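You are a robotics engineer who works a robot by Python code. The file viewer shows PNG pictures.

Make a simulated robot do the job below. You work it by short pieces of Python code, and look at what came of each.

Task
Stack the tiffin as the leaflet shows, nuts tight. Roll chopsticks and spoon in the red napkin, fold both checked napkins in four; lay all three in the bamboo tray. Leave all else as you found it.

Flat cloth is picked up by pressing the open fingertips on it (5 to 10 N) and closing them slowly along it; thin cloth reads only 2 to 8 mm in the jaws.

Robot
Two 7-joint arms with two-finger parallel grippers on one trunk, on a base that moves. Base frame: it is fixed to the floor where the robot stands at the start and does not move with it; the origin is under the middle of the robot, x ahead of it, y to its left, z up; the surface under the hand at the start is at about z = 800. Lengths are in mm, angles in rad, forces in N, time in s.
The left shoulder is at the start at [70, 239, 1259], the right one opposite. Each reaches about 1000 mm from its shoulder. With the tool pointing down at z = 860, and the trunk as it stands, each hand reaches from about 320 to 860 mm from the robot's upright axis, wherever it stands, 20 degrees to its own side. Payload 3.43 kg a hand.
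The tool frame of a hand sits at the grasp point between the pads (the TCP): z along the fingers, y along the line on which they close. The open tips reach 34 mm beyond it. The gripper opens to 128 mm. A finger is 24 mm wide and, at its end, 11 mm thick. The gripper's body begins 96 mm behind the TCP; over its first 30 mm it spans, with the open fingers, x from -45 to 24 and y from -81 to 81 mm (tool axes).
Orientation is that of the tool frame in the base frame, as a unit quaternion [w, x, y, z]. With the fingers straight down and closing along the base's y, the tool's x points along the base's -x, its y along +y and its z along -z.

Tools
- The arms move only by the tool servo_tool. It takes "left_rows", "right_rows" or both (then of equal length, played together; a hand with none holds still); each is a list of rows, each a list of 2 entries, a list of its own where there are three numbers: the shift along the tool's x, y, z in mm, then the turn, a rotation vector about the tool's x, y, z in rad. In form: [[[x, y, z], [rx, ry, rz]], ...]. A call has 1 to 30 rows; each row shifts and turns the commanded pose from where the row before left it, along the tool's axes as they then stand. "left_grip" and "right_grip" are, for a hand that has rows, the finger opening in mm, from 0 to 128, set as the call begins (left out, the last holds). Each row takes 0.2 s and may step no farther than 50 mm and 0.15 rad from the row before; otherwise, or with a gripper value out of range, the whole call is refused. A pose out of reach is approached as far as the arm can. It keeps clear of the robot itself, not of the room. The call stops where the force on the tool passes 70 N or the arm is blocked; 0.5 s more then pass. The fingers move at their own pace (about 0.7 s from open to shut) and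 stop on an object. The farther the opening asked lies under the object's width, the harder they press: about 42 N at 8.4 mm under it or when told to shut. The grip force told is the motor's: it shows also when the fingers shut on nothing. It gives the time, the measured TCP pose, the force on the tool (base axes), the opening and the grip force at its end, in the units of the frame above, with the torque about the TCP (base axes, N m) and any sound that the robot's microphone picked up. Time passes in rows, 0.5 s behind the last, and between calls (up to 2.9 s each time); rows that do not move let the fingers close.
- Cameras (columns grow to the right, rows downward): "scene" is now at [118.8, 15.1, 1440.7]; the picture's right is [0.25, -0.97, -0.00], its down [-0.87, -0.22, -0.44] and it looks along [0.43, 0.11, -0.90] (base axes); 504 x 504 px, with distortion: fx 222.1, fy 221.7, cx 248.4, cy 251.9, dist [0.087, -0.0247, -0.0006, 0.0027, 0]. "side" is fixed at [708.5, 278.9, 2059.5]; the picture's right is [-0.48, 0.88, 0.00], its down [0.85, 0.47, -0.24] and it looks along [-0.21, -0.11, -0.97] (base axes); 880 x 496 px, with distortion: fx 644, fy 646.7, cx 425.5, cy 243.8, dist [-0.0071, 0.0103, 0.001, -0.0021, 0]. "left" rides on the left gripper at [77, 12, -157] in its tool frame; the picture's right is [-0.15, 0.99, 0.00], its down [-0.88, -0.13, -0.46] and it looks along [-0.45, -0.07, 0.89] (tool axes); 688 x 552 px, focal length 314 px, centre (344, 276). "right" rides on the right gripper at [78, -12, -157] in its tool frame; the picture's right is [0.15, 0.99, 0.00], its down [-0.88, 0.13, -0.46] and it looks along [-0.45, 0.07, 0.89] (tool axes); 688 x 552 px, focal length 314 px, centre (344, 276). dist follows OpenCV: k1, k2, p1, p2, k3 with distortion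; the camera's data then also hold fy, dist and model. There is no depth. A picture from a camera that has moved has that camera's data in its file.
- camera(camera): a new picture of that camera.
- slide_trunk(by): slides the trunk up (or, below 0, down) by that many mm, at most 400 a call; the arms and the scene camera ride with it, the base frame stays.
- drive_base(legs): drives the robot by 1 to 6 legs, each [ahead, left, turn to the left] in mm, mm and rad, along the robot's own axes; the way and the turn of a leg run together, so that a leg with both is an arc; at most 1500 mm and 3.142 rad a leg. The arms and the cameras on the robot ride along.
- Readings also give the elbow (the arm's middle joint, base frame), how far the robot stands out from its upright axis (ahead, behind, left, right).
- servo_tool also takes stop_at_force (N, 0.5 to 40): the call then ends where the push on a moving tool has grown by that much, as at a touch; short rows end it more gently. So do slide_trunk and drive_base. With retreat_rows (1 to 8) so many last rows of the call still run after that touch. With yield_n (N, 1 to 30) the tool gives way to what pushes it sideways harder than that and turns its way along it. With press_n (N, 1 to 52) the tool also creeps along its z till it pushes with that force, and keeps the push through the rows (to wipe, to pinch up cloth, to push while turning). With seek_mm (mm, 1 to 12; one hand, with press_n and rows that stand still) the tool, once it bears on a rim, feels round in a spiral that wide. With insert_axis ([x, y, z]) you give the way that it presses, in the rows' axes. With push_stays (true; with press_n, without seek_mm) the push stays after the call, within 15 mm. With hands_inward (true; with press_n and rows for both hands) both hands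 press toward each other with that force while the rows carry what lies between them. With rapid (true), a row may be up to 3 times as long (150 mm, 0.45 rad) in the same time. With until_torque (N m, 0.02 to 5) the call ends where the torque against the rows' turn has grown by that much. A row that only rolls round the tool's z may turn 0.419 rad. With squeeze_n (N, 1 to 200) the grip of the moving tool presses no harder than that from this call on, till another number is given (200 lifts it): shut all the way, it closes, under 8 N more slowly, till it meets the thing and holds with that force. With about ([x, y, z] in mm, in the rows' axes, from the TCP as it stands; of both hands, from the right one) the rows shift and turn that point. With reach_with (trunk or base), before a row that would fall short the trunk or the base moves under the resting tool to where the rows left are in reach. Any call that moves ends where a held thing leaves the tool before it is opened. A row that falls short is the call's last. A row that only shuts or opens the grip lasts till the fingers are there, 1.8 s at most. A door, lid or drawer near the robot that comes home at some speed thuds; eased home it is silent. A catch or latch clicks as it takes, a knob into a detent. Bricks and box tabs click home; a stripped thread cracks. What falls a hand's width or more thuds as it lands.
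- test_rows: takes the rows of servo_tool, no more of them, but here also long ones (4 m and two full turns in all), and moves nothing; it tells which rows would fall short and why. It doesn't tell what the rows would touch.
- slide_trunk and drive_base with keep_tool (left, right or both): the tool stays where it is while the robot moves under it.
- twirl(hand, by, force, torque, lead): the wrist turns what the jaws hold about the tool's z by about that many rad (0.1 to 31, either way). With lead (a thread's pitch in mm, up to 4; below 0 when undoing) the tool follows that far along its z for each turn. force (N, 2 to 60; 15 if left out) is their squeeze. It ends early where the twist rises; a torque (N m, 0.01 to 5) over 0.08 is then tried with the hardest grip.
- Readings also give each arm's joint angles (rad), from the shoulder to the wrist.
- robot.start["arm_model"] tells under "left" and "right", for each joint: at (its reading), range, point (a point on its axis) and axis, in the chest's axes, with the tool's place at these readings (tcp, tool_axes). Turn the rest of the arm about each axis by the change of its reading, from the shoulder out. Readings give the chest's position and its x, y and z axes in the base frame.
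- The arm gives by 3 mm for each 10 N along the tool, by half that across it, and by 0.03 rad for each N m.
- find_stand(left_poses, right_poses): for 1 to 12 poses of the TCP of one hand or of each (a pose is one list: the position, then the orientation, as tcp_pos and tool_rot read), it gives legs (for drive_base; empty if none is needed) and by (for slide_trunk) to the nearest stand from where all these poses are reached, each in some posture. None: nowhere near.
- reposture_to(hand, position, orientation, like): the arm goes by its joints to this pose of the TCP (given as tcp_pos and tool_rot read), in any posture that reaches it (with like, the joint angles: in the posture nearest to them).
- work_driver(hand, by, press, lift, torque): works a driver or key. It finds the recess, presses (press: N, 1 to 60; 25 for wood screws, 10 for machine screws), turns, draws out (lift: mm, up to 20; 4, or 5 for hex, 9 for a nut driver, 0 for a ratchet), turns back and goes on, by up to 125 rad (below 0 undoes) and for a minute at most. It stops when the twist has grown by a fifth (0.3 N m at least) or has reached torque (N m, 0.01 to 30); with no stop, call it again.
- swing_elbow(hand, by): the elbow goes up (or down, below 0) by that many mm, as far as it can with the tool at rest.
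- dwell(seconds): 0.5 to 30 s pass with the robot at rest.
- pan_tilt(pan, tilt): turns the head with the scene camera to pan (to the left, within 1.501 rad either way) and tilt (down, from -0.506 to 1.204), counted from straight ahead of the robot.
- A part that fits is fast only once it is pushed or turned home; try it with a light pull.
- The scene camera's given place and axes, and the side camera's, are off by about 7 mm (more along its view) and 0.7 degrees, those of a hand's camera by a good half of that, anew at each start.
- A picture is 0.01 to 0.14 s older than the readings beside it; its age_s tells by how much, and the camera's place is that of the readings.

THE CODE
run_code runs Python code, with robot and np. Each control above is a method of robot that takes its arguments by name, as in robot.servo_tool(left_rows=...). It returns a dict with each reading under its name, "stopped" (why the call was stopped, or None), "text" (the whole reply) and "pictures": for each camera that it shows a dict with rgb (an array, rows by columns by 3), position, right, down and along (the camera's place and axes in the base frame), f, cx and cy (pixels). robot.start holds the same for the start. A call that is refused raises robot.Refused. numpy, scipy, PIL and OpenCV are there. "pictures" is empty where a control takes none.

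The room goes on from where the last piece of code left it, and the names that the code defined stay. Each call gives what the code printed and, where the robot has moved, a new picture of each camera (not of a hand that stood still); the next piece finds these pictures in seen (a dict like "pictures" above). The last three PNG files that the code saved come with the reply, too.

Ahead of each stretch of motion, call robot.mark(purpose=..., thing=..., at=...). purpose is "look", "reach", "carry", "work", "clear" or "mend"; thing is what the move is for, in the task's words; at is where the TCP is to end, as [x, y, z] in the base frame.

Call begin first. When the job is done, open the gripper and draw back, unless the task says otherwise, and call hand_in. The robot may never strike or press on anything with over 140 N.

Request:
begin()

```text
The code runs in /workdir/runs/start0.
clock: 0.0
left_tcp_pos: [617.8, 278.3, 971.3]
left_tool_rot: [0.0, 0.0, 1.0, 0.001]
left_ft_force: [0.0, 0.0, 0.0]
left_ft_torque: [0.0, 0.0, 0.0]
left_grip_width: 128.0
left_grasp_force: 0.1
left_joint angles: [1.274, 0.792, -1.264, 1.74, 1.379, -1.695, 0.904]
left_elbow: [382.0, 522.0, 1174.0]
right_tcp_pos: [428.3, -515.5, 1009.5]
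right_tool_rot: [0.0, 0.0, 1.0, 0.001]
right_ft_force: [0.0, 0.0, 0.0]
right_ft_torque: [0.0, 0.0, 0.0]
right_grip_width: 128.0
right_grasp_force: 0.1
right_joint angles: [0.766, 1.506, -0.761, 2.086, 1.534, -1.597, 0.559]
right_elbow: [122.0, -666.0, 1239.0]
trunk travel left (down, up): [-739.0, 201.0]
robot x, y, heading: [-1.6, 0.6, 0.0]
stands out: [670.0, 300.0, 600.0, 740.0]
chest position: [4.1, -1.0, 1258.4]
chest axes: [[1.0, 0.0, -0.0033], [0.0, 1.0, 0.0008], [0.0033, -0.0008, 1.0]]
head pan, tilt: [0.248, 1.108]
at 0 s; pictures: scene, right, left, side
```

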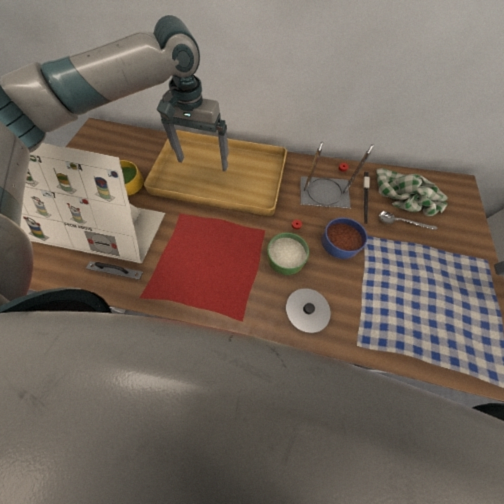

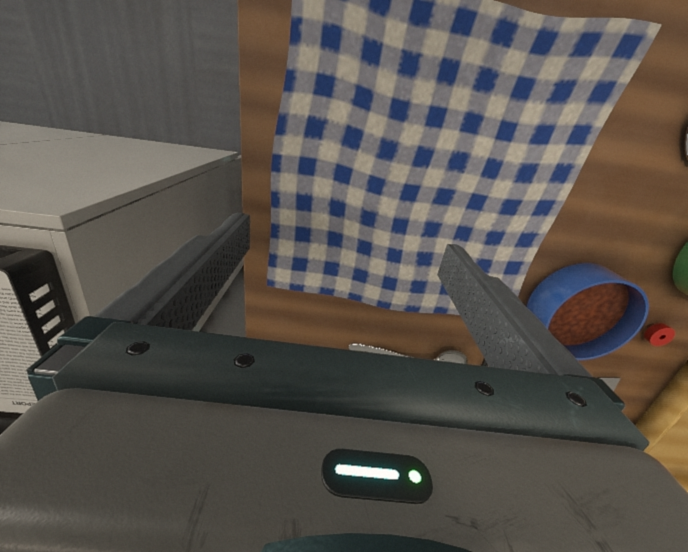

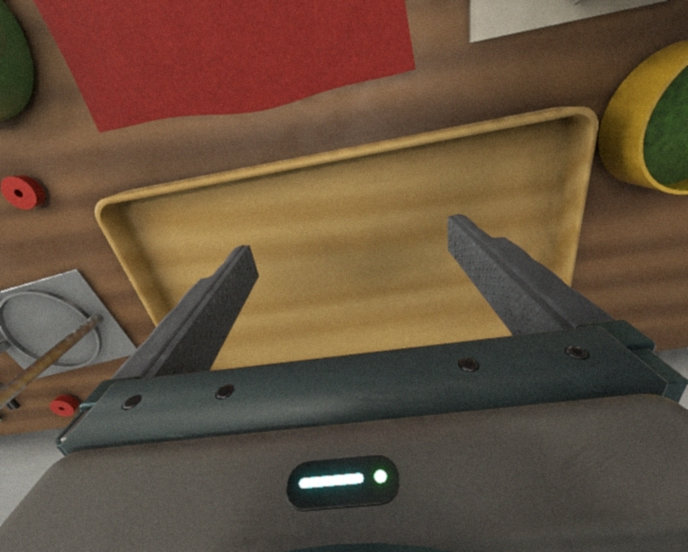

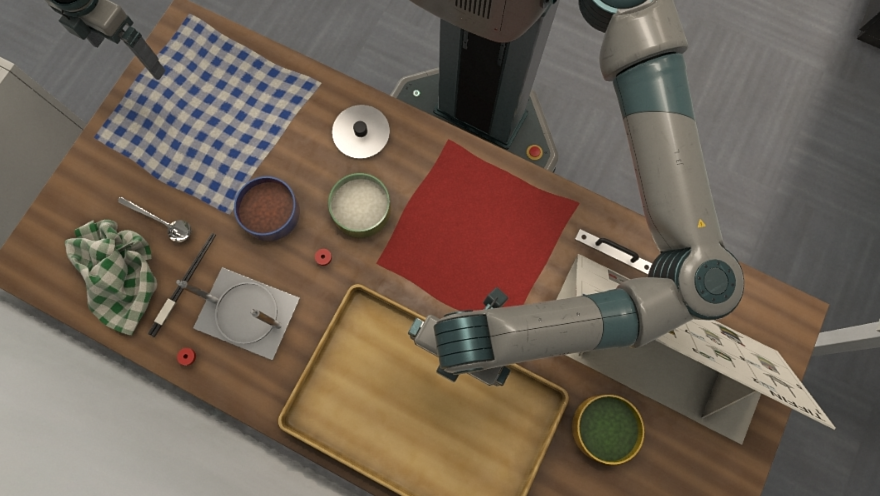

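```python
import numpy as np, cv2, os, json
from PIL import Image
print(robot.start.keys())
for k,v in robot.start['pictures'].items():
    print(k, {a:(b if a!='rgb' else b.shape) for a,b in v.items()})
print(robot.start['arm_model'])
print(os.getcwd(), os.listdir('.'))
P0=robot.start['pictures']
def crop(p,x0,y0,x1,y1,s,name):
    im=p['rgb'] if isinstance(p,dict) else p
    c=cv2.resize(np.ascontiguousarray(im[y0:y1,x0:x1]),None,fx=s,fy=s,interpolation=cv2.INTER_CUBIC)
    Image.fromarray(c).save(name)
crop(P0['scene'],0,120,180,300,6,'a.png')
crop(P0['scene'],250,120,504,390,4,'b.png')
crop(P0['side'],40,150,420,400,3,'c.png')
```

```text
dict_keys(['stopped', 'text', 'clock', 'left_tcp_pos', 'left_tool_rot', 'left_ft_force', 'left_ft_torque', 'left_grip_width', 'left_grasp_force', 'left_joint angles', 'left_elbow', 'right_tcp_pos', 'right_tool_rot', 'right_ft_force', 'right_ft_torque', 'right_grip_width', 'right_grasp_force', 'right_joint angles', 'right_elbow', 'trunk travel left (down, up)', 'robot x, y, heading', 'stands out', 'chest position', 'chest axes', 'head pan, tilt', 'pictures', 'arm_model'])
scene {'position': array([ 118.8,   15.1, 1440.7]), 'right': array([ 0.2456, -0.9694, -0.0016]), 'down': array([-0.869 , -0.2194, -0.4435]), 'along': array([ 0.4296,  0.1103, -0.8963]), 'f': 222.1, 'cx': 248.4, 'cy': 251.9, 'fy': 221.7, 'dist': array([ 0.087 , -0.0247, -0.0006,  0.0027,  0.    ]), 'model': 'radial', 'age_s': 0.109, 'rgb': (504, 504, 3)}
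right {'position': array([ 351.6, -527.1, 1166.7]), 'right': array([-0.1467,  0.9891,  0.001 ]), 'down': array([0.8807, 0.1302, 0.4555]), 'along': array([ 0.4505,  0.0677, -0.8902]), 'f': 314.2, 'cx': 344.0, 'cy': 276.0, 'age_s': 0.105, 'rgb': (552, 688, 3)}
left {'position': array([ 541. ,  288.9, 1127.6]), 'right': array([ 1.452e-01,  9.894e-01, -1.000e-04]), 'down': array([ 0.8811, -0.1293,  0.455 ]), 'along': array([ 0.4501, -0.0662, -0.8905]), 'f': 314.2, 'cx': 344.0, 'cy': 276.0, 'age_s': 0.107, 'rgb': (552, 688, 3)}
side {'position': array([ 708.5,  278.9, 2059.5]), 'right': array([-0.4823,  0.876 ,  0.    ]), 'down': array([ 0.8508,  0.4685, -0.238 ]), 'along': array([-0.2085, -0.1148, -0.9713]), 'f': 644.0, 'cx': 425.5, 'cy': 243.8, 'fy': 646.7, 'dist': array([-0.0071,  0.0103,  0.001 , -0.0021,  0.    ]), 'model': 'radial', 'age_s': 0.115, 'rgb': (496, 880, 3)}
{'left': {'at': [1.27444, 0.79168, -1.26379, 1.73992, 1.37916, -1.69402, 0.90478], 'range': [[-1.15192, 2.96706], [-0.40143, 2.56563], [-2.56563, 2.56563], [0.03491, 2.51327], [-2.86234, 2.86234], [-2.00713, 2.00713], [-3.00197, 3.00197]], 'point': [[65.9, 164.3, 0.4], [65.9, 240.5, 0.4], [152.3, 331.9, -25.8], [378.1, 523.4, -83.8], [469.8, 458.5, -76.1], [610.1, 280.0, -47.1], [610.4, 280.0, -102.1]], 'axis': [[0.0, -1.0, 0.0008], [0.2888, 0.0008, 0.9574], [-0.6727, -0.7113, 0.2036], [-0.0695, -0.2131, -0.9746], [-0.6129, 0.7799, -0.1268], [-0.786, -0.6183, -0.0042], [-0.0058, 0.0005, 1.0]], 'slides': [False, False, False, False, False, False, False], 'tcp': [611.4, 279.9, -283.1], 'tool_axes': [[-1.0, -0.0006, -0.0058], [-0.0006, 1.0, -0.0005], [0.0058, -0.0005, -1.0]]}, 'right': {'at': [0.76603, 1.50709, -0.76027, 2.08549, 1.53362, -1.59628, 0.55833], 'range': [[-1.15192, 2.96706], [-0.40143, 2.56563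], [-2.56563, 2.56563], [0.03491, 2.51327], [-2.86234, 2.86234], [-2.00713, 2.00713], [-3.00197, 3.00197]], 'point': [[65.9, -162.3, 0.7], [65.9, -238.4, 0.8], [71.6, -366.7, -5.0], [117.5, -664.5, -18.2], [226.1, -635.1, -15.9], [420.1, -513.9, -8.9], [420.5, -513.9, -63.9]], 'axis': [[0.0, -1.0, 0.0008], [-0.7184, -0.0006, -0.6957], [0.0443, -0.998, -0.045], [-0.0081, -0.0454, 0.9989], [0.8477, 0.5295, 0.031], [0.5297, -0.8482, 0.003], [0.0063, 0.0004, -1.0]], 'slides': [False, False, False, False, False, False, False], 'tcp': [421.6, -513.8, -244.8], 'tool_axes': [[-1.0, 0.0001, -0.0063], [0.0001, 1.0, 0.0004], [0.0063, 0.0004, -1.0]]}}
/workdir/runs/start0 ['now.json', '.link', '.new', '.mark', '.shown', 'printed.txt', 'pics']
at 0 s; pictures: a.png, b.png, c.png
```

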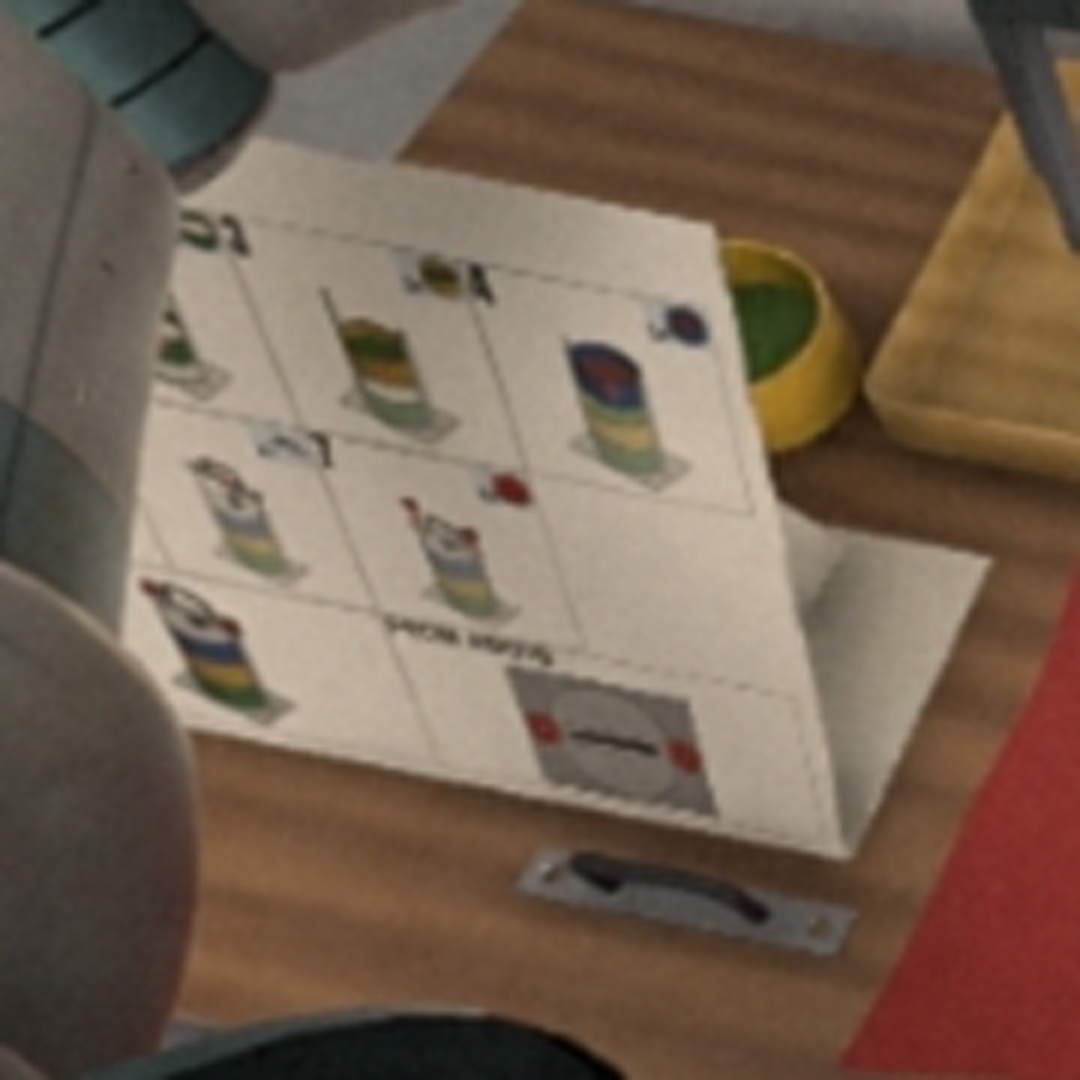

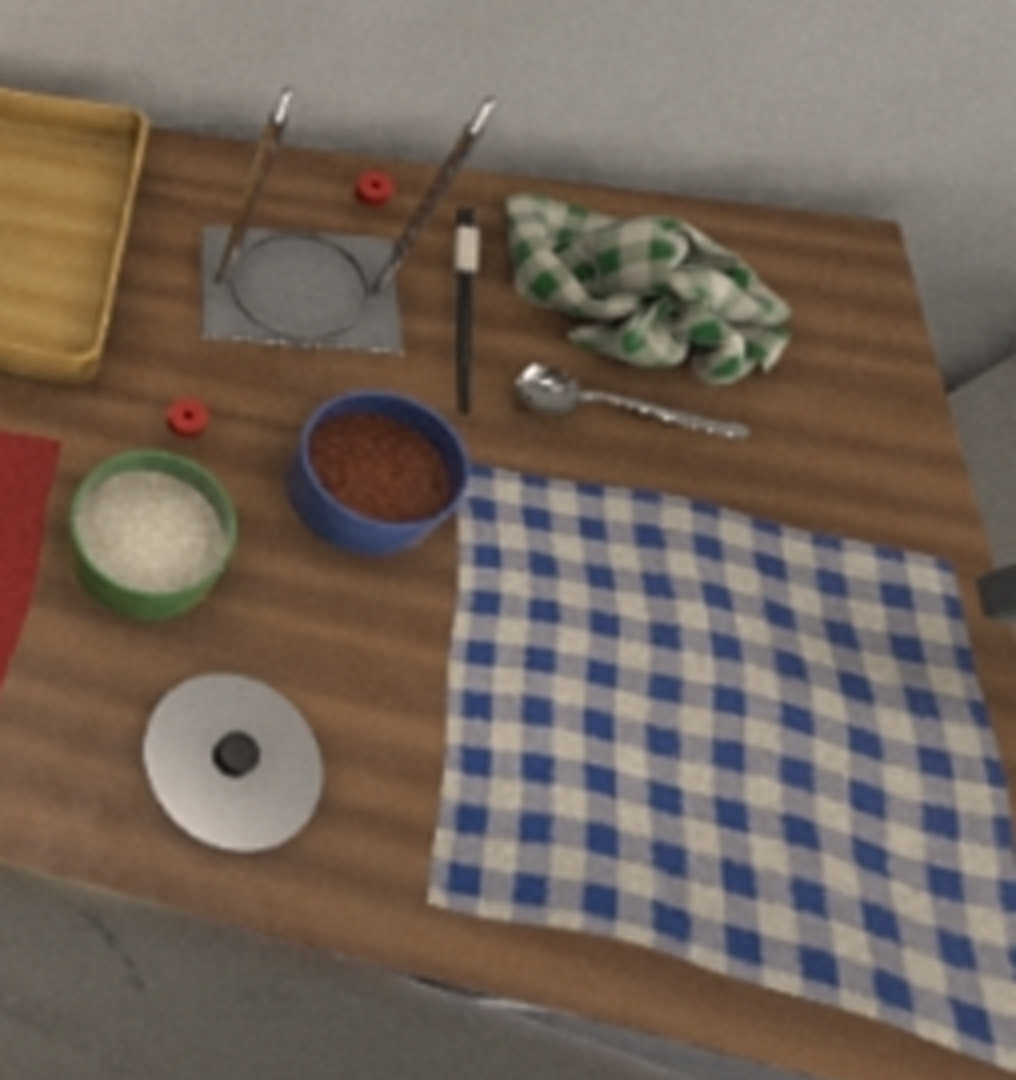

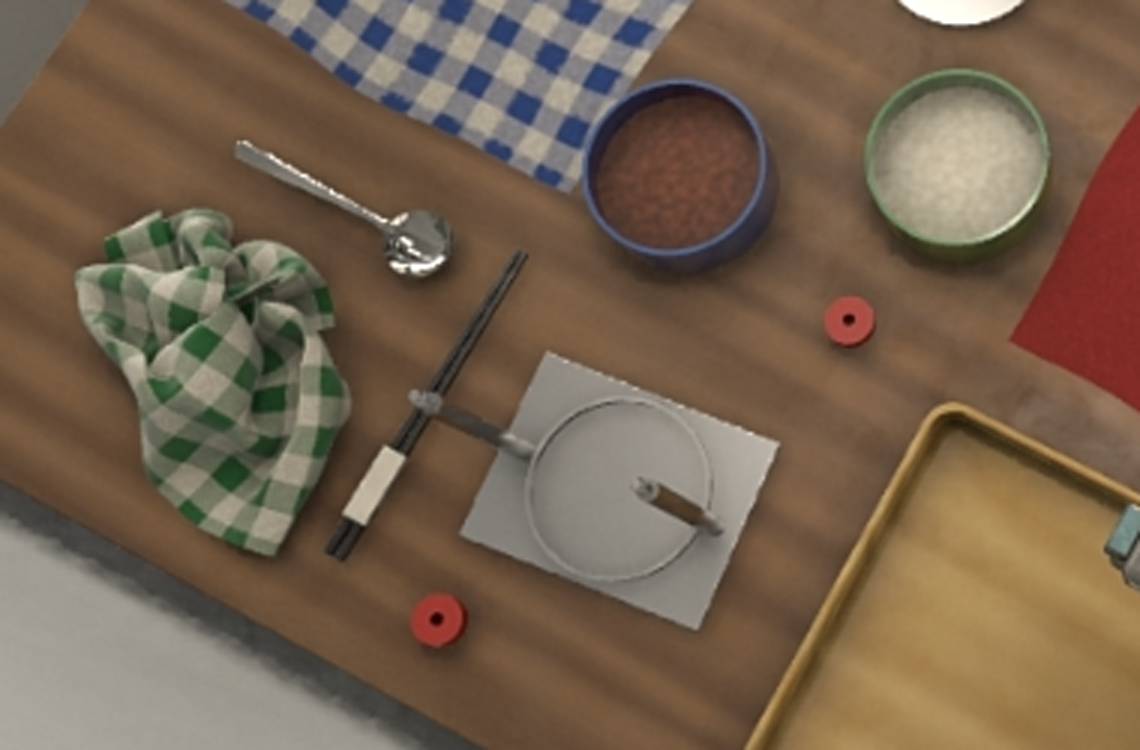

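```python
from scipy.spatial.transform import Rotation as Rot
def Kd(p):
    K=np.array([[p['f'],0,p['cx']],[0,p.get('fy',p['f']),p['cy']],[0,0,1.]])
    d=np.array(p.get('dist',np.zeros(5)),float)
    return K,d
def Rc(p): return np.array([p['right'],p['down'],p['along']],float)
def ray(p,uv):
    K,d=Kd(p)
    n=cv2.undistortPointsIter(np.array(uv,float).reshape(-1,1,2),K,d,None,None,(cv2.TERM_CRITERIA_COUNT|cv2.TERM_CRITERIA_EPS,100,1e-9)).reshape(-1,2)
    r=np.c_[n,np.ones(len(n))]@Rc(p)
    return r/np.linalg.norm(r,axis=1,keepdims=True)
def onz(p,uv,z):
    r=ray(p,uv); o=np.array(p['position'],float)
    t=(z-o[2])/r[:,2]
    out=o+r*t[:,None]
    return out[0] if np.ndim(uv)==1 else out
def proj(p,X):
    X=np.array(X,float); K,d=Kd(p)
    c=(X.reshape(-1,3)-p['position'])@Rc(p).T
    x=c[:,0]/c[:,2]; y=c[:,1]/c[:,2]; r2=x*x+y*y
    k=1+d[0]*r2+d[1]*r2**2+d[4]*r2**3
    xd=x*k+2*d[2]*x*y+d[3]*(r2+2*x*x); yd=y*k+d[2]*(r2+2*y*y)+2*d[3]*x*y
    uv=np.c_[K[0,0]*xd+K[0,2],K[1,1]*yd+K[1,2]]
    bad=(c[:,2]<=1)|((r2>3.0)&(abs(d[0])>0.05))
    uv[bad]=-1e4
    return uv[0] if X.ndim==1 else uv
def tri(obs):
    A=np.zeros((3,3));b=np.zeros(3);L=[]
    for p,uv in obs:
        r=ray(p,uv)[0];o=np.array(p['position'],float);M=np.eye(3)-np.outer(r,r);A+=M;b+=M@o;L.append((M,o))
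    X=np.linalg.solve(A,b)
    return X,[round(float(np.linalg.norm(M@(X-o))),1) for M,o in L]
def top(p,x0,x1,y0,y1,z,s,name=None,grid=50,pts=None):
    # picture: up = +x, left = +y
    H=int((x1-x0)*s);W=int((y1-y0)*s)
    xs=x1-(np.arange(H)+.5)/s; ys=y1-(np.arange(W)+.5)/s
    X,Y=np.meshgrid(xs,ys,indexing='ij')
    uv=proj(p,np.c_[X.ravel(),Y.ravel(),np.full(X.size,z)]).astype(np.float32).reshape(H,W,2)
    im=cv2.remap(np.ascontiguousarray(p['rgb']),uv[...,0],uv[...,1],cv2.INTER_CUBIC)
    if grid:
        ov=im.copy()
        for x in np.arange(np.ceil(x0/grid)*grid,x1,grid):
            r=int((x1-x)*s);cv2.line(ov,(0,r),(W,r),(0,255,255),1)
        for y in np.arange(np.ceil(y0/grid)*grid,y1,grid):
            c=int((y1-y)*s);cv2.line(ov,(c,0),(c,H),(0,255,255),1)
        im=cv2.addWeighted(im,.72,ov,.28,0)
        for x in np.arange(np.ceil(x0/grid)*grid,x1,grid):
            r=int((x1-x)*s);cv2.putText(im,'%d'%x,(2,r-2),0,.42,(255,255,0),1,cv2.LINE_AA)
        for y in np.arange(np.ceil(y0/grid)*grid,y1,grid):
            c=int((y1-y)*s);cv2.putText(im,'%d'%y,(c+2,12),0,.42,(255,255,0),1,cv2.LINE_AA)
    if pts is not None:
        for q in pts: cv2.drawMarker(im,(int((y1-q[1])*s),int((x1-q[0])*s)),(255,0,255),cv2.MARKER_CROSS,12,1)
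    if name: Image.fromarray(im).save(name)
    return im
def snap(cam,n=1):
    ps=[robot.camera(camera=cam)['pictures'][cam] for i in range(n)]
    p=dict(ps[-1]); p['rgb']=np.clip(np.mean([q['rgb'].astype(float) for q in ps],0)+.5,0,255).astype(np.uint8)
    return p
S0=snap('side',4); C0=snap('scene',4); L0=snap('left',2); R0=snap('right',2)
top(S0,150,900,-650,850,800,1.1,'a.png')
top(C0,150,900,-650,850,800,1.1,'b.png')
```

```text
at 0 s; pictures: a.png, b.png
```

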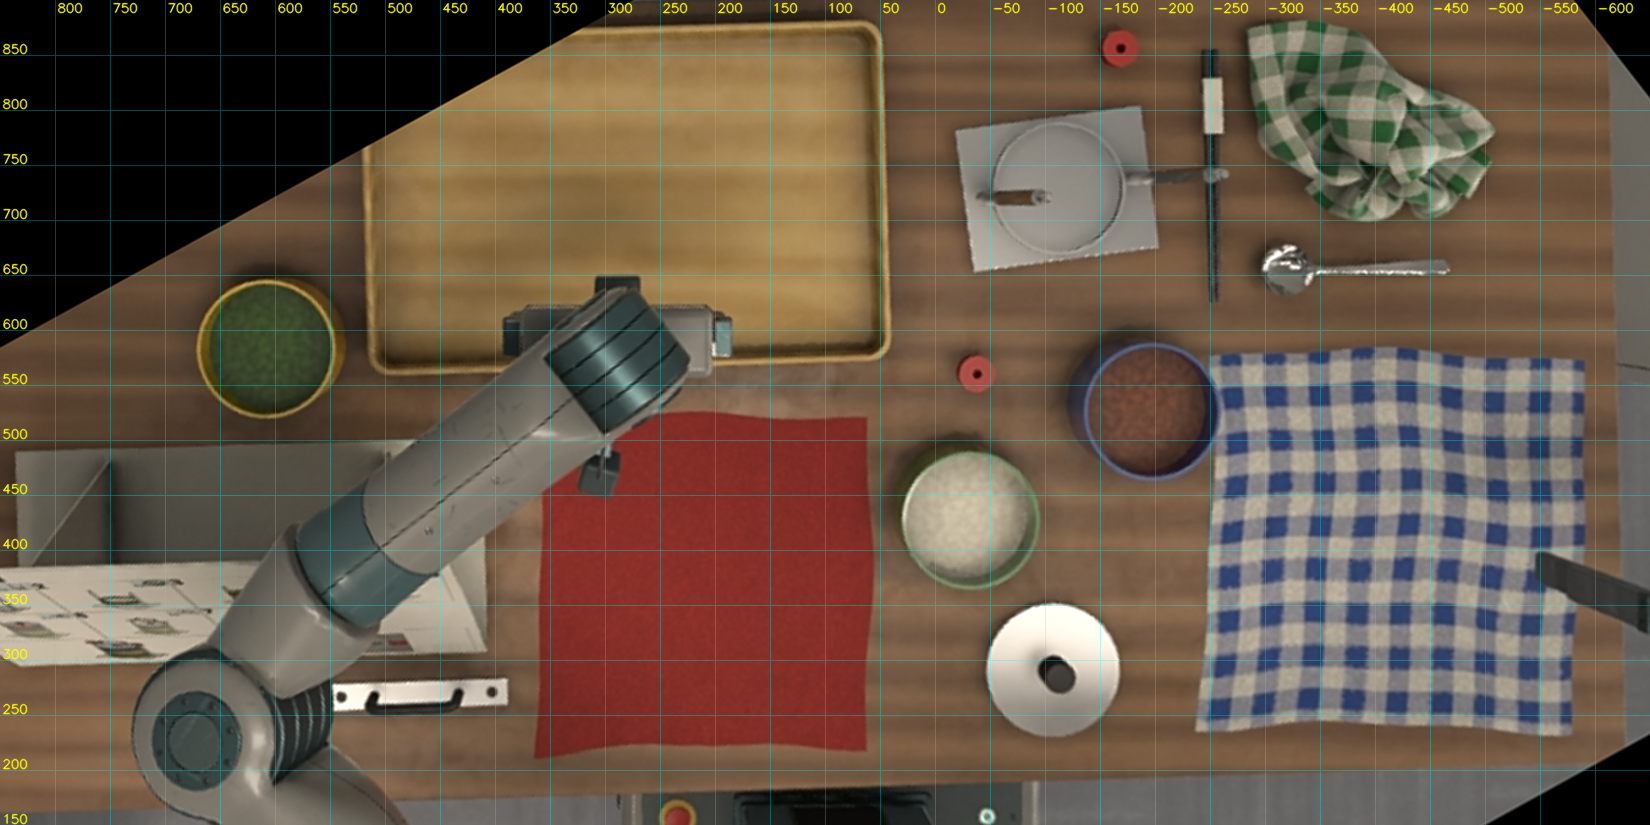

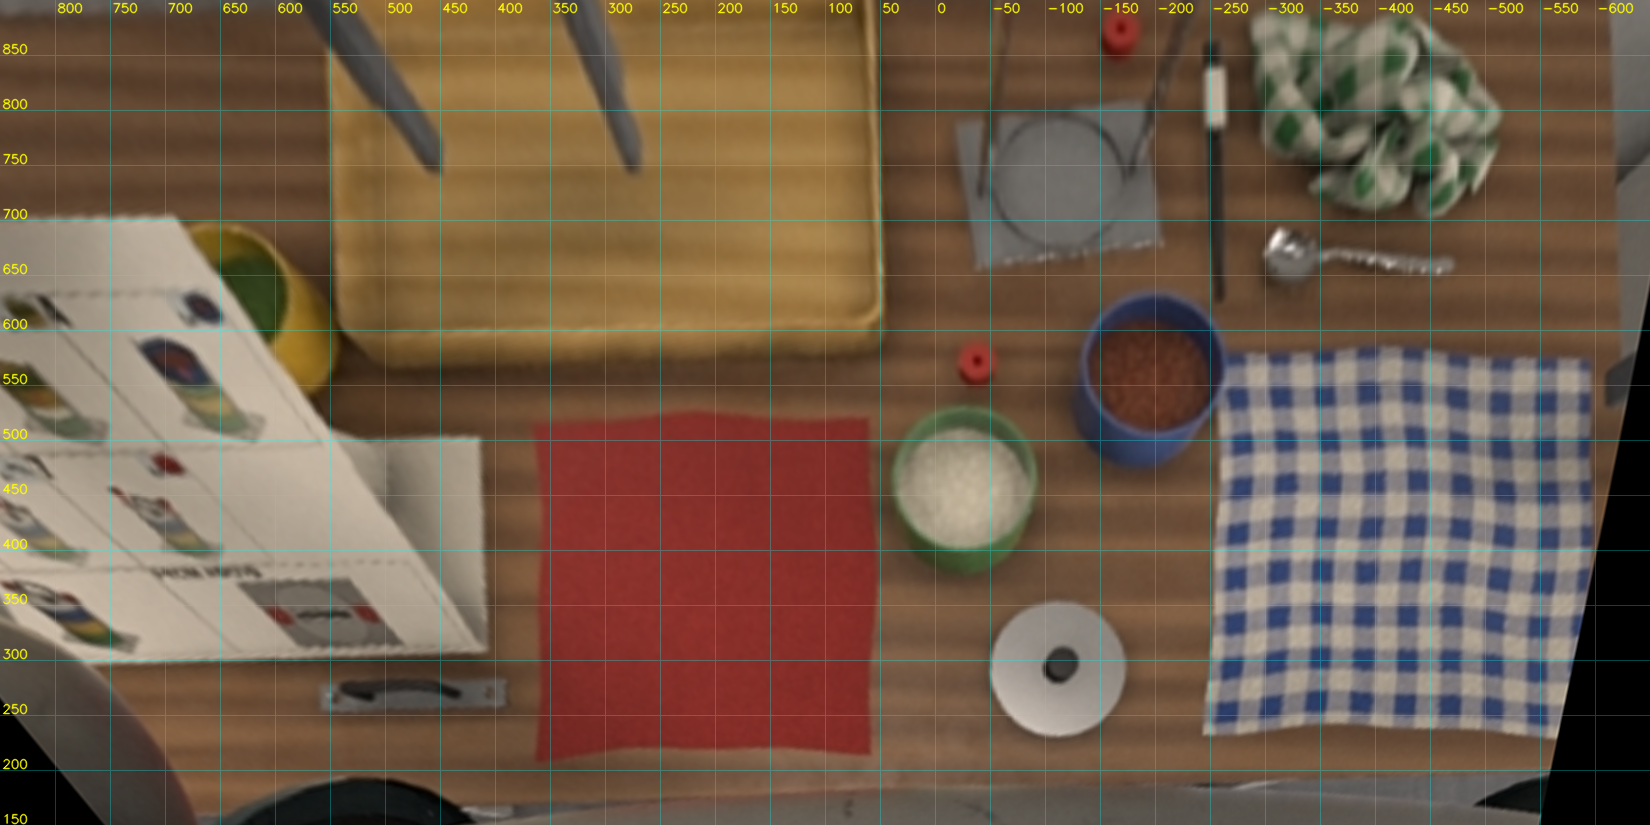

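```python
crop(S0,540,210,860,480,4,'a.png')
crop(S0,165,255,315,375,8,'b.png')
crop(C0,290,135,390,220,12,'c.png')
```

```text
at 0 s; pictures: a.png, b.png, c.png
```

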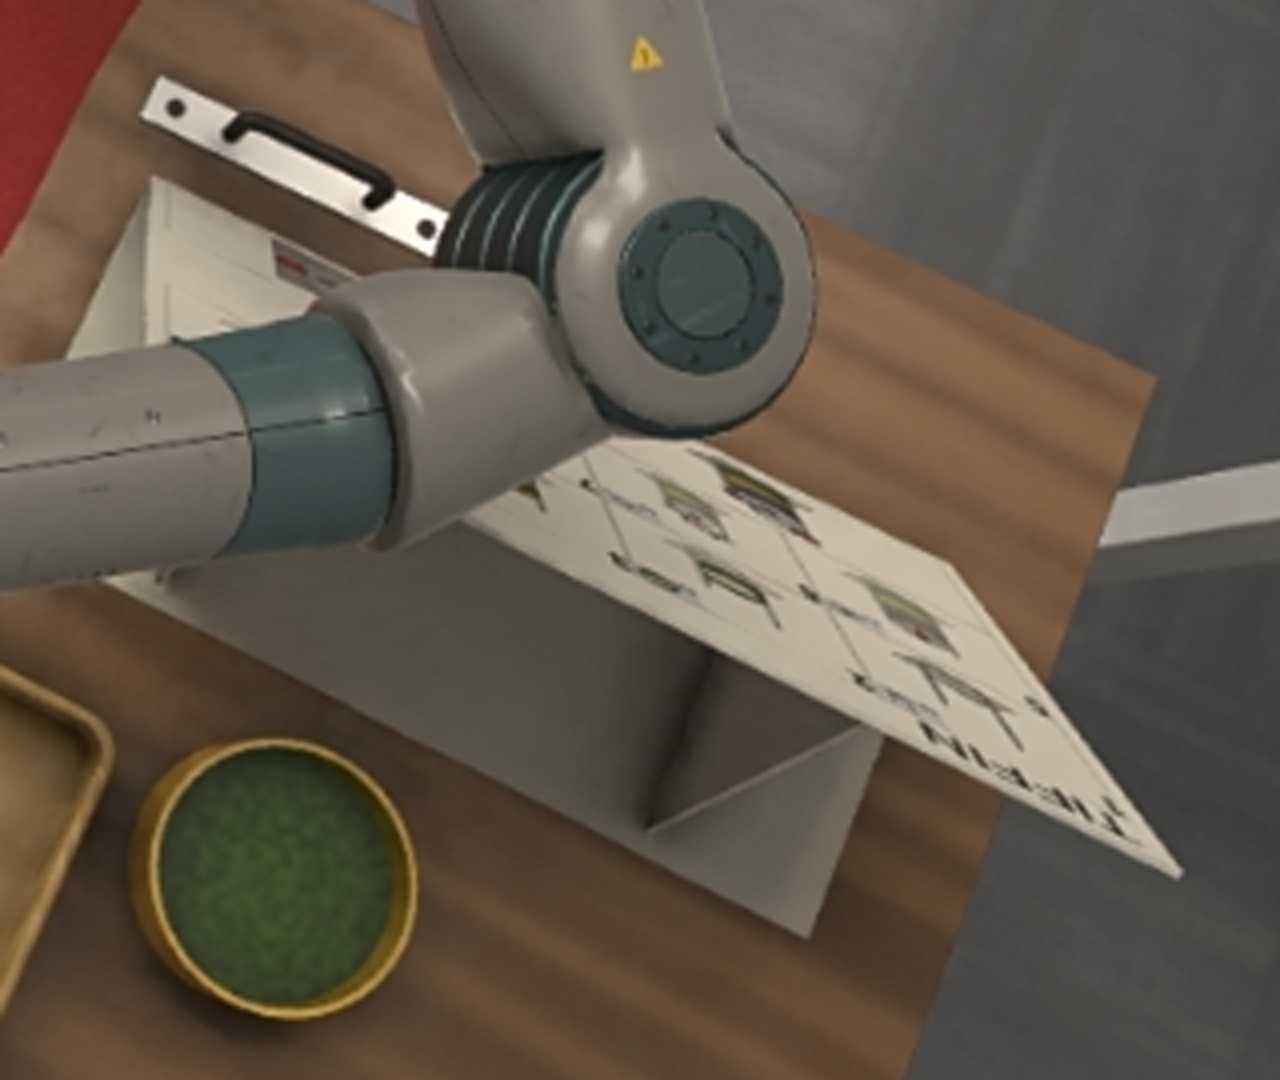

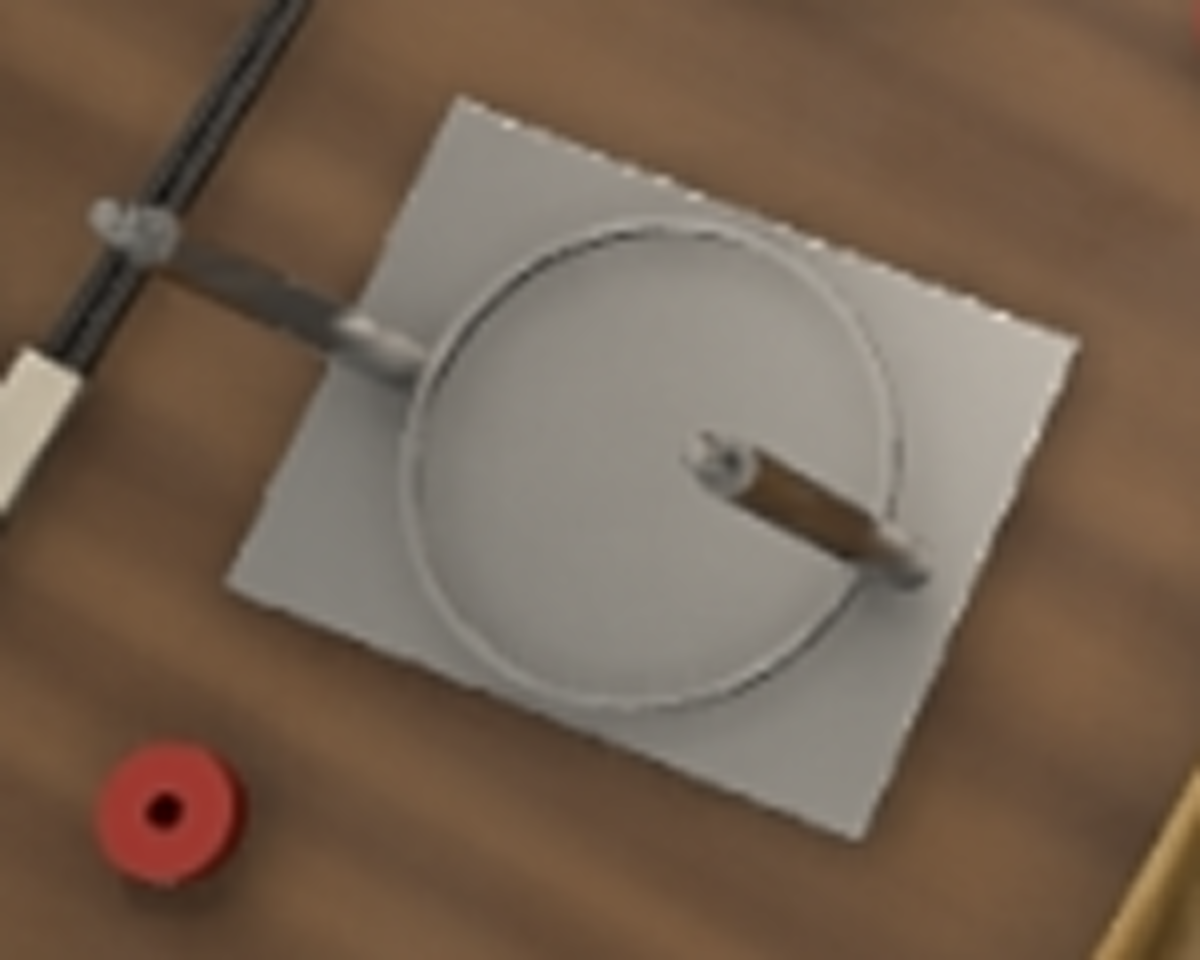

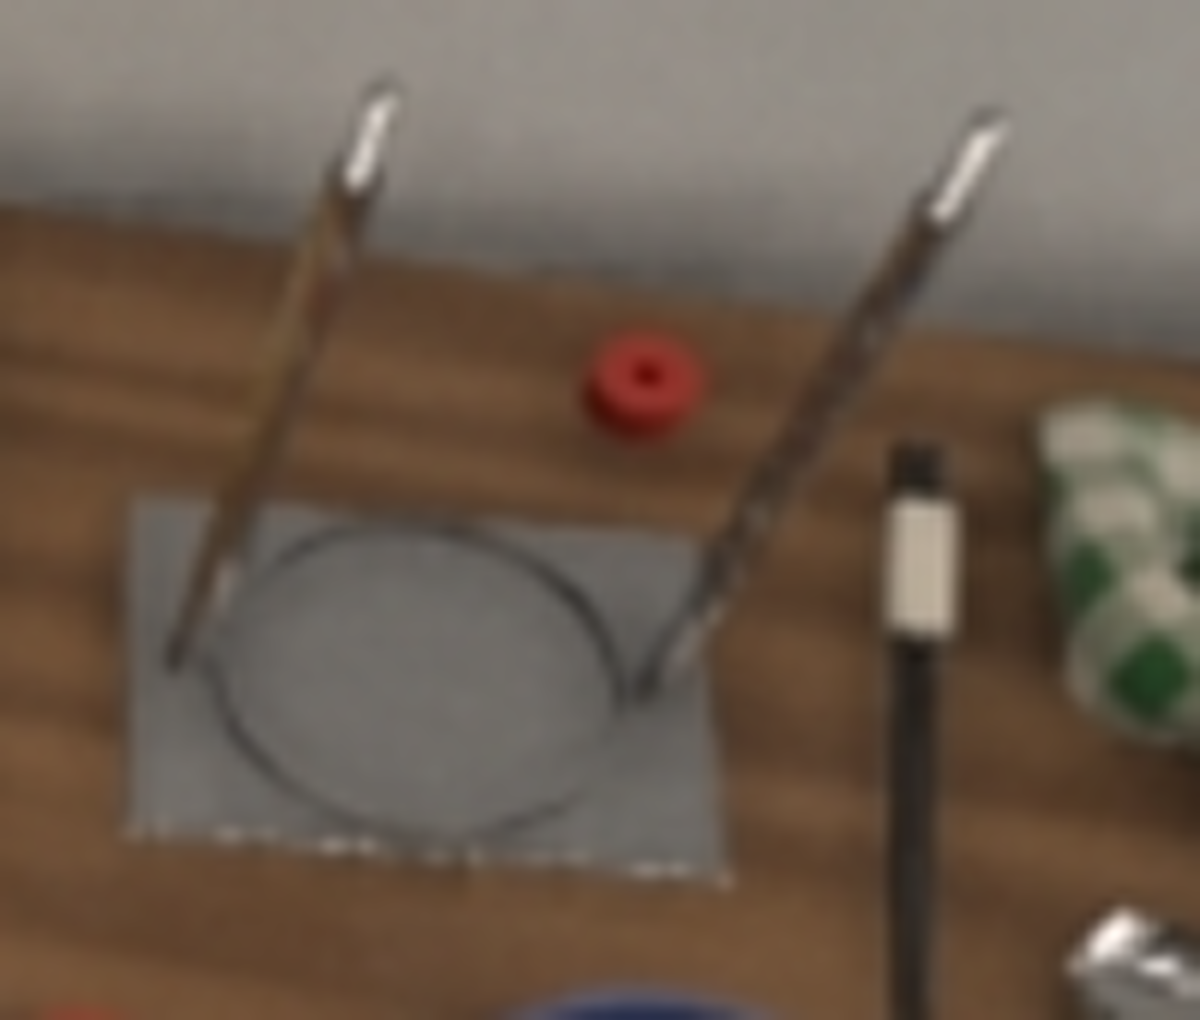

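```python
crop(L0,0,100,200,440,3,'a.png')
crop(R0,480,0,688,400,3,'b.png')
crop(S0,220,90,420,280,6,'c.png')
def cp(x0,y0,s,u,v): return (x0+(u+.5)/s-.5,y0+(v+.5)/s-.5)
sb=lambda u,v:cp(165,255,8,u,v); cb=lambda u,v:cp(290,135,12,u,v)
for n,a,b in [('rodR tip',(108,218),(992,118)),('rodL tip',(700,450),(385,90)),('rodR sh',(150,235),(940,215)),('rodL sh',(728,468),(353,185)),('rodR ft',(408,368),(643,695)),('rodL ft',(912,572),(182,662)),('nut',(165,810),(647,374)),
              ('c1',(458,95),(730,885)),('c2',(1082,343),(128,835)),('c3',(862,840),(130,495)),('c4',(225,585),(700,540))]:
    print(n,tri([(S0,sb(*a)),(C0,cb(*b))]))
```

```text
rodR tip (array([ 736.87087743, -178.968164  ,  997.95033105]), [1.6, 1.6])
rodL tip (array([718.49462779, -44.35900444, 997.96170536]), [1.4, 1.4])
rodR sh (array([ 736.29754707, -179.82370821,  972.65976907]), [1.5, 1.5])
rodL sh (array([719.08178148, -44.74796106, 971.97391809]), [1.2, 1.2])
rodR ft (array([ 737.65213728, -176.21228427,  804.3487229 ]), [1.0, 1.0])
rodL ft (array([720.61081751, -42.16404092, 803.34938741]), [1.4, 1.4])
nut (array([ 853.54289156, -163.40648482,  817.59423985]), [0.6, 0.6])
c1 (array([ 674.52568063, -204.98095932,  801.75228207]), [2.1, 2.1])
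c2 (array([652.98024961, -36.09541636, 801.98097031]), [1.9, 1.9])
c3 (array([780.44252014, -17.0618424 , 806.82581745]), [0.5, 0.5])
c4 (array([ 803.50558228, -187.30648478,  803.21034072]), [1.9, 1.9])
at 0 s; pictures: a.png, b.png, c.png
```

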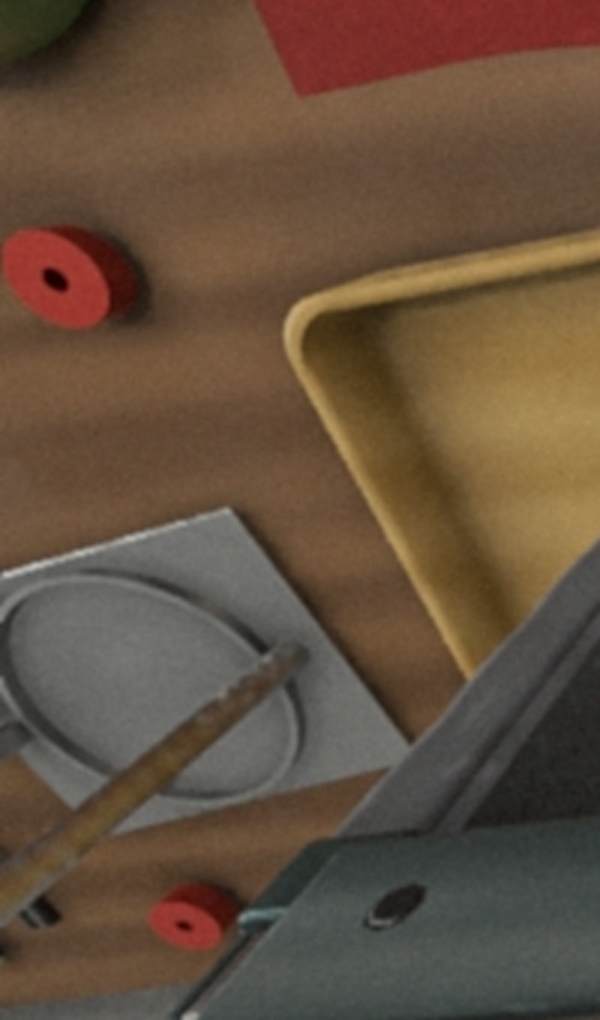

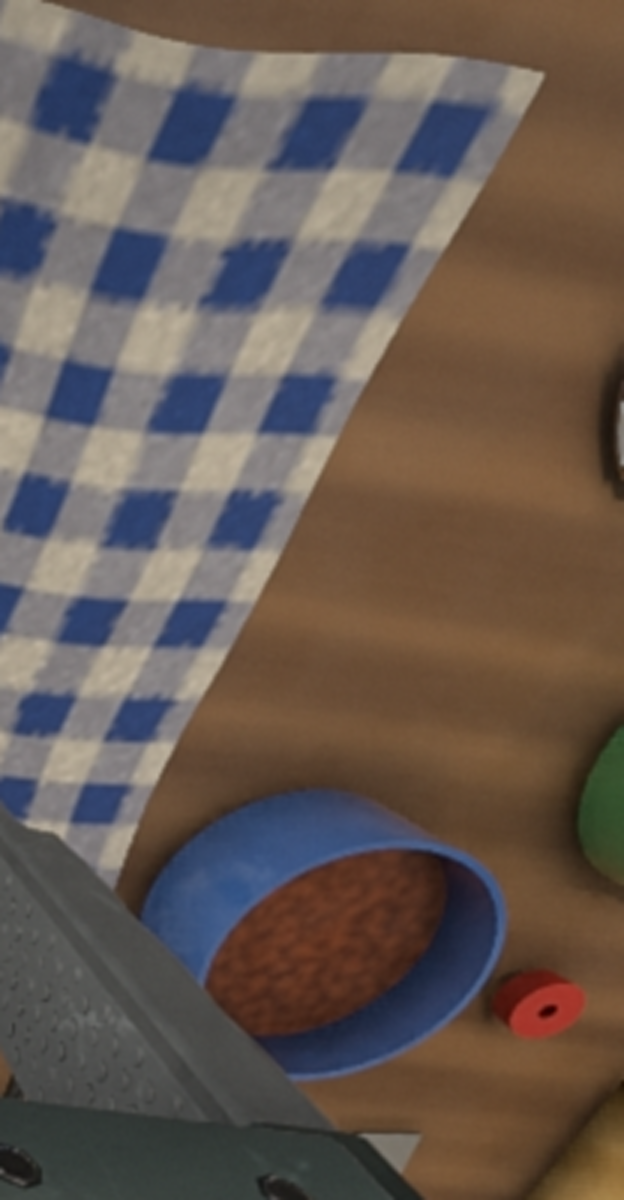

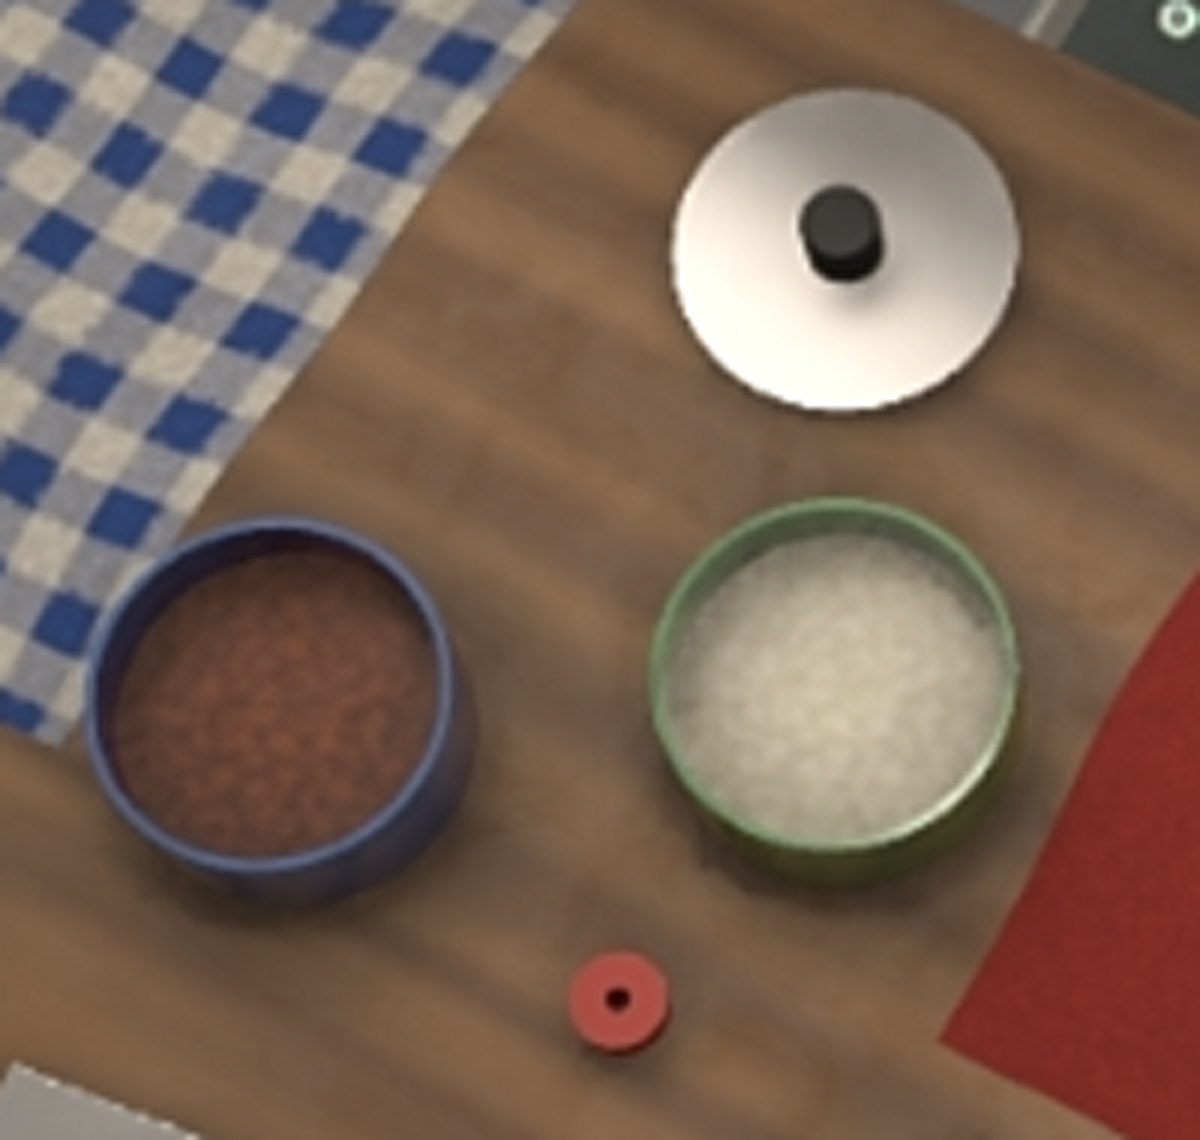

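```python
def montage(items,name,h=10,s=12,cols=6):
    tiles=[]
    for lab,p,uv in items:
        u0=int(round(uv[0]));v0=int(round(uv[1]))
        im=cv2.copyMakeBorder(np.ascontiguousarray(p['rgb']),200,200,200,200,cv2.BORDER_CONSTANT)
        if not(-150<u0<im.shape[1]-250 and -150<v0<im.shape[0]-250): continue
        t=cv2.resize(im[v0-h+200:v0+h+201,u0-h+200:u0+h+201],None,fx=s,fy=s,interpolation=cv2.INTER_CUBIC)
        t=np.clip(t.astype(float)*1.25,0,255).astype(np.uint8)
        cu=int(round((uv[0]-u0+h+.5)*s-.5));cv_=int(round((uv[1]-v0+h+.5)*s-.5))
        for dx,dy in((1,0),(-1,0),(0,1),(0,-1)):
            cv2.line(t,(cu+dx*5,cv_+dy*5),(cu+dx*(2*s),cv_+dy*(2*s)),(0,255,255),1)
        cv2.putText(t,'%s %.1f,%.1f'%(lab,uv[0],uv[1]),(3,14),0,.45,(255,255,255),1,cv2.LINE_AA)
        t[:,-1]=255;t[-1]=255
        tiles.append(t)
    while len(tiles)%cols: tiles.append(np.zeros_like(tiles[0]))
    Image.fromarray(np.vstack([np.hstack(tiles[i:i+cols]) for i in range(0,len(tiles),cols)])).save(name)
sc=lambda u,v:cp(220,90,6,u,v); la=lambda u,v:cp(0,100,3,u,v); ra=lambda u,v:cp(480,0,3,u,v)
OBS={}
OBS['nut1']=[('side',S0,sc(617,998)),('left',L0,la(55,279)),('right',R0,ra(547,1010)),('scene',C0,(297,223.5))]
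OBS['nut2']=[('side',S0,sb(165,810)),('left',L0,la(185,926)),('scene',C0,cb(647,374))]
OBS['c2']=[('side',S0,sb(1082,343)),('left',L0,la(231,509)),('right',R0,ra(421,1134)),('scene',C0,cb(128,835))]
OBS['redFR']=[('side',S0,sc(938,1041)),('left',L0,la(301,97)),('scene',C0,(265,230))]
OBS['redFL']=[('left',L0,(415,69)),('scene',C0,(180,214))]
OBS['redNR']=[('side',S0,(449,140)),('scene',C0,(242,320))]
OBS['redNL']=[('side',S0,(579,203)),('scene',C0,(140,297))]
OBS['bluNL']=[('side',S0,(321,83)),('right',R0,ra(546,73)),('scene',C0,(357,346))]
OBS['bluFR']=[('side',S0,(96,137)),('right',R0,(267,286)),('scene',C0,(488,260))]
OBS['leafB']=[('side',S0,(563,355)),('left',L0,(470,42)),('scene',C0,(165,213))]
OBS['leafF']=[('side',S0,(578,254)),('scene',C0,(141,263))]
OBS['knob']=[('side',S0,sc(840,226)),('scene',C0,(309,308.5))]
OBS['hole1']=[('side',S0,cp(540,210,4,176,107)),('scene',C0,(136.5,274))]
montage([(k+c[:2],p,uv) for k,o in OBS.items() for c,p,uv in o],'a.png')
```

```text
at 0 s; pictures: a.png
```

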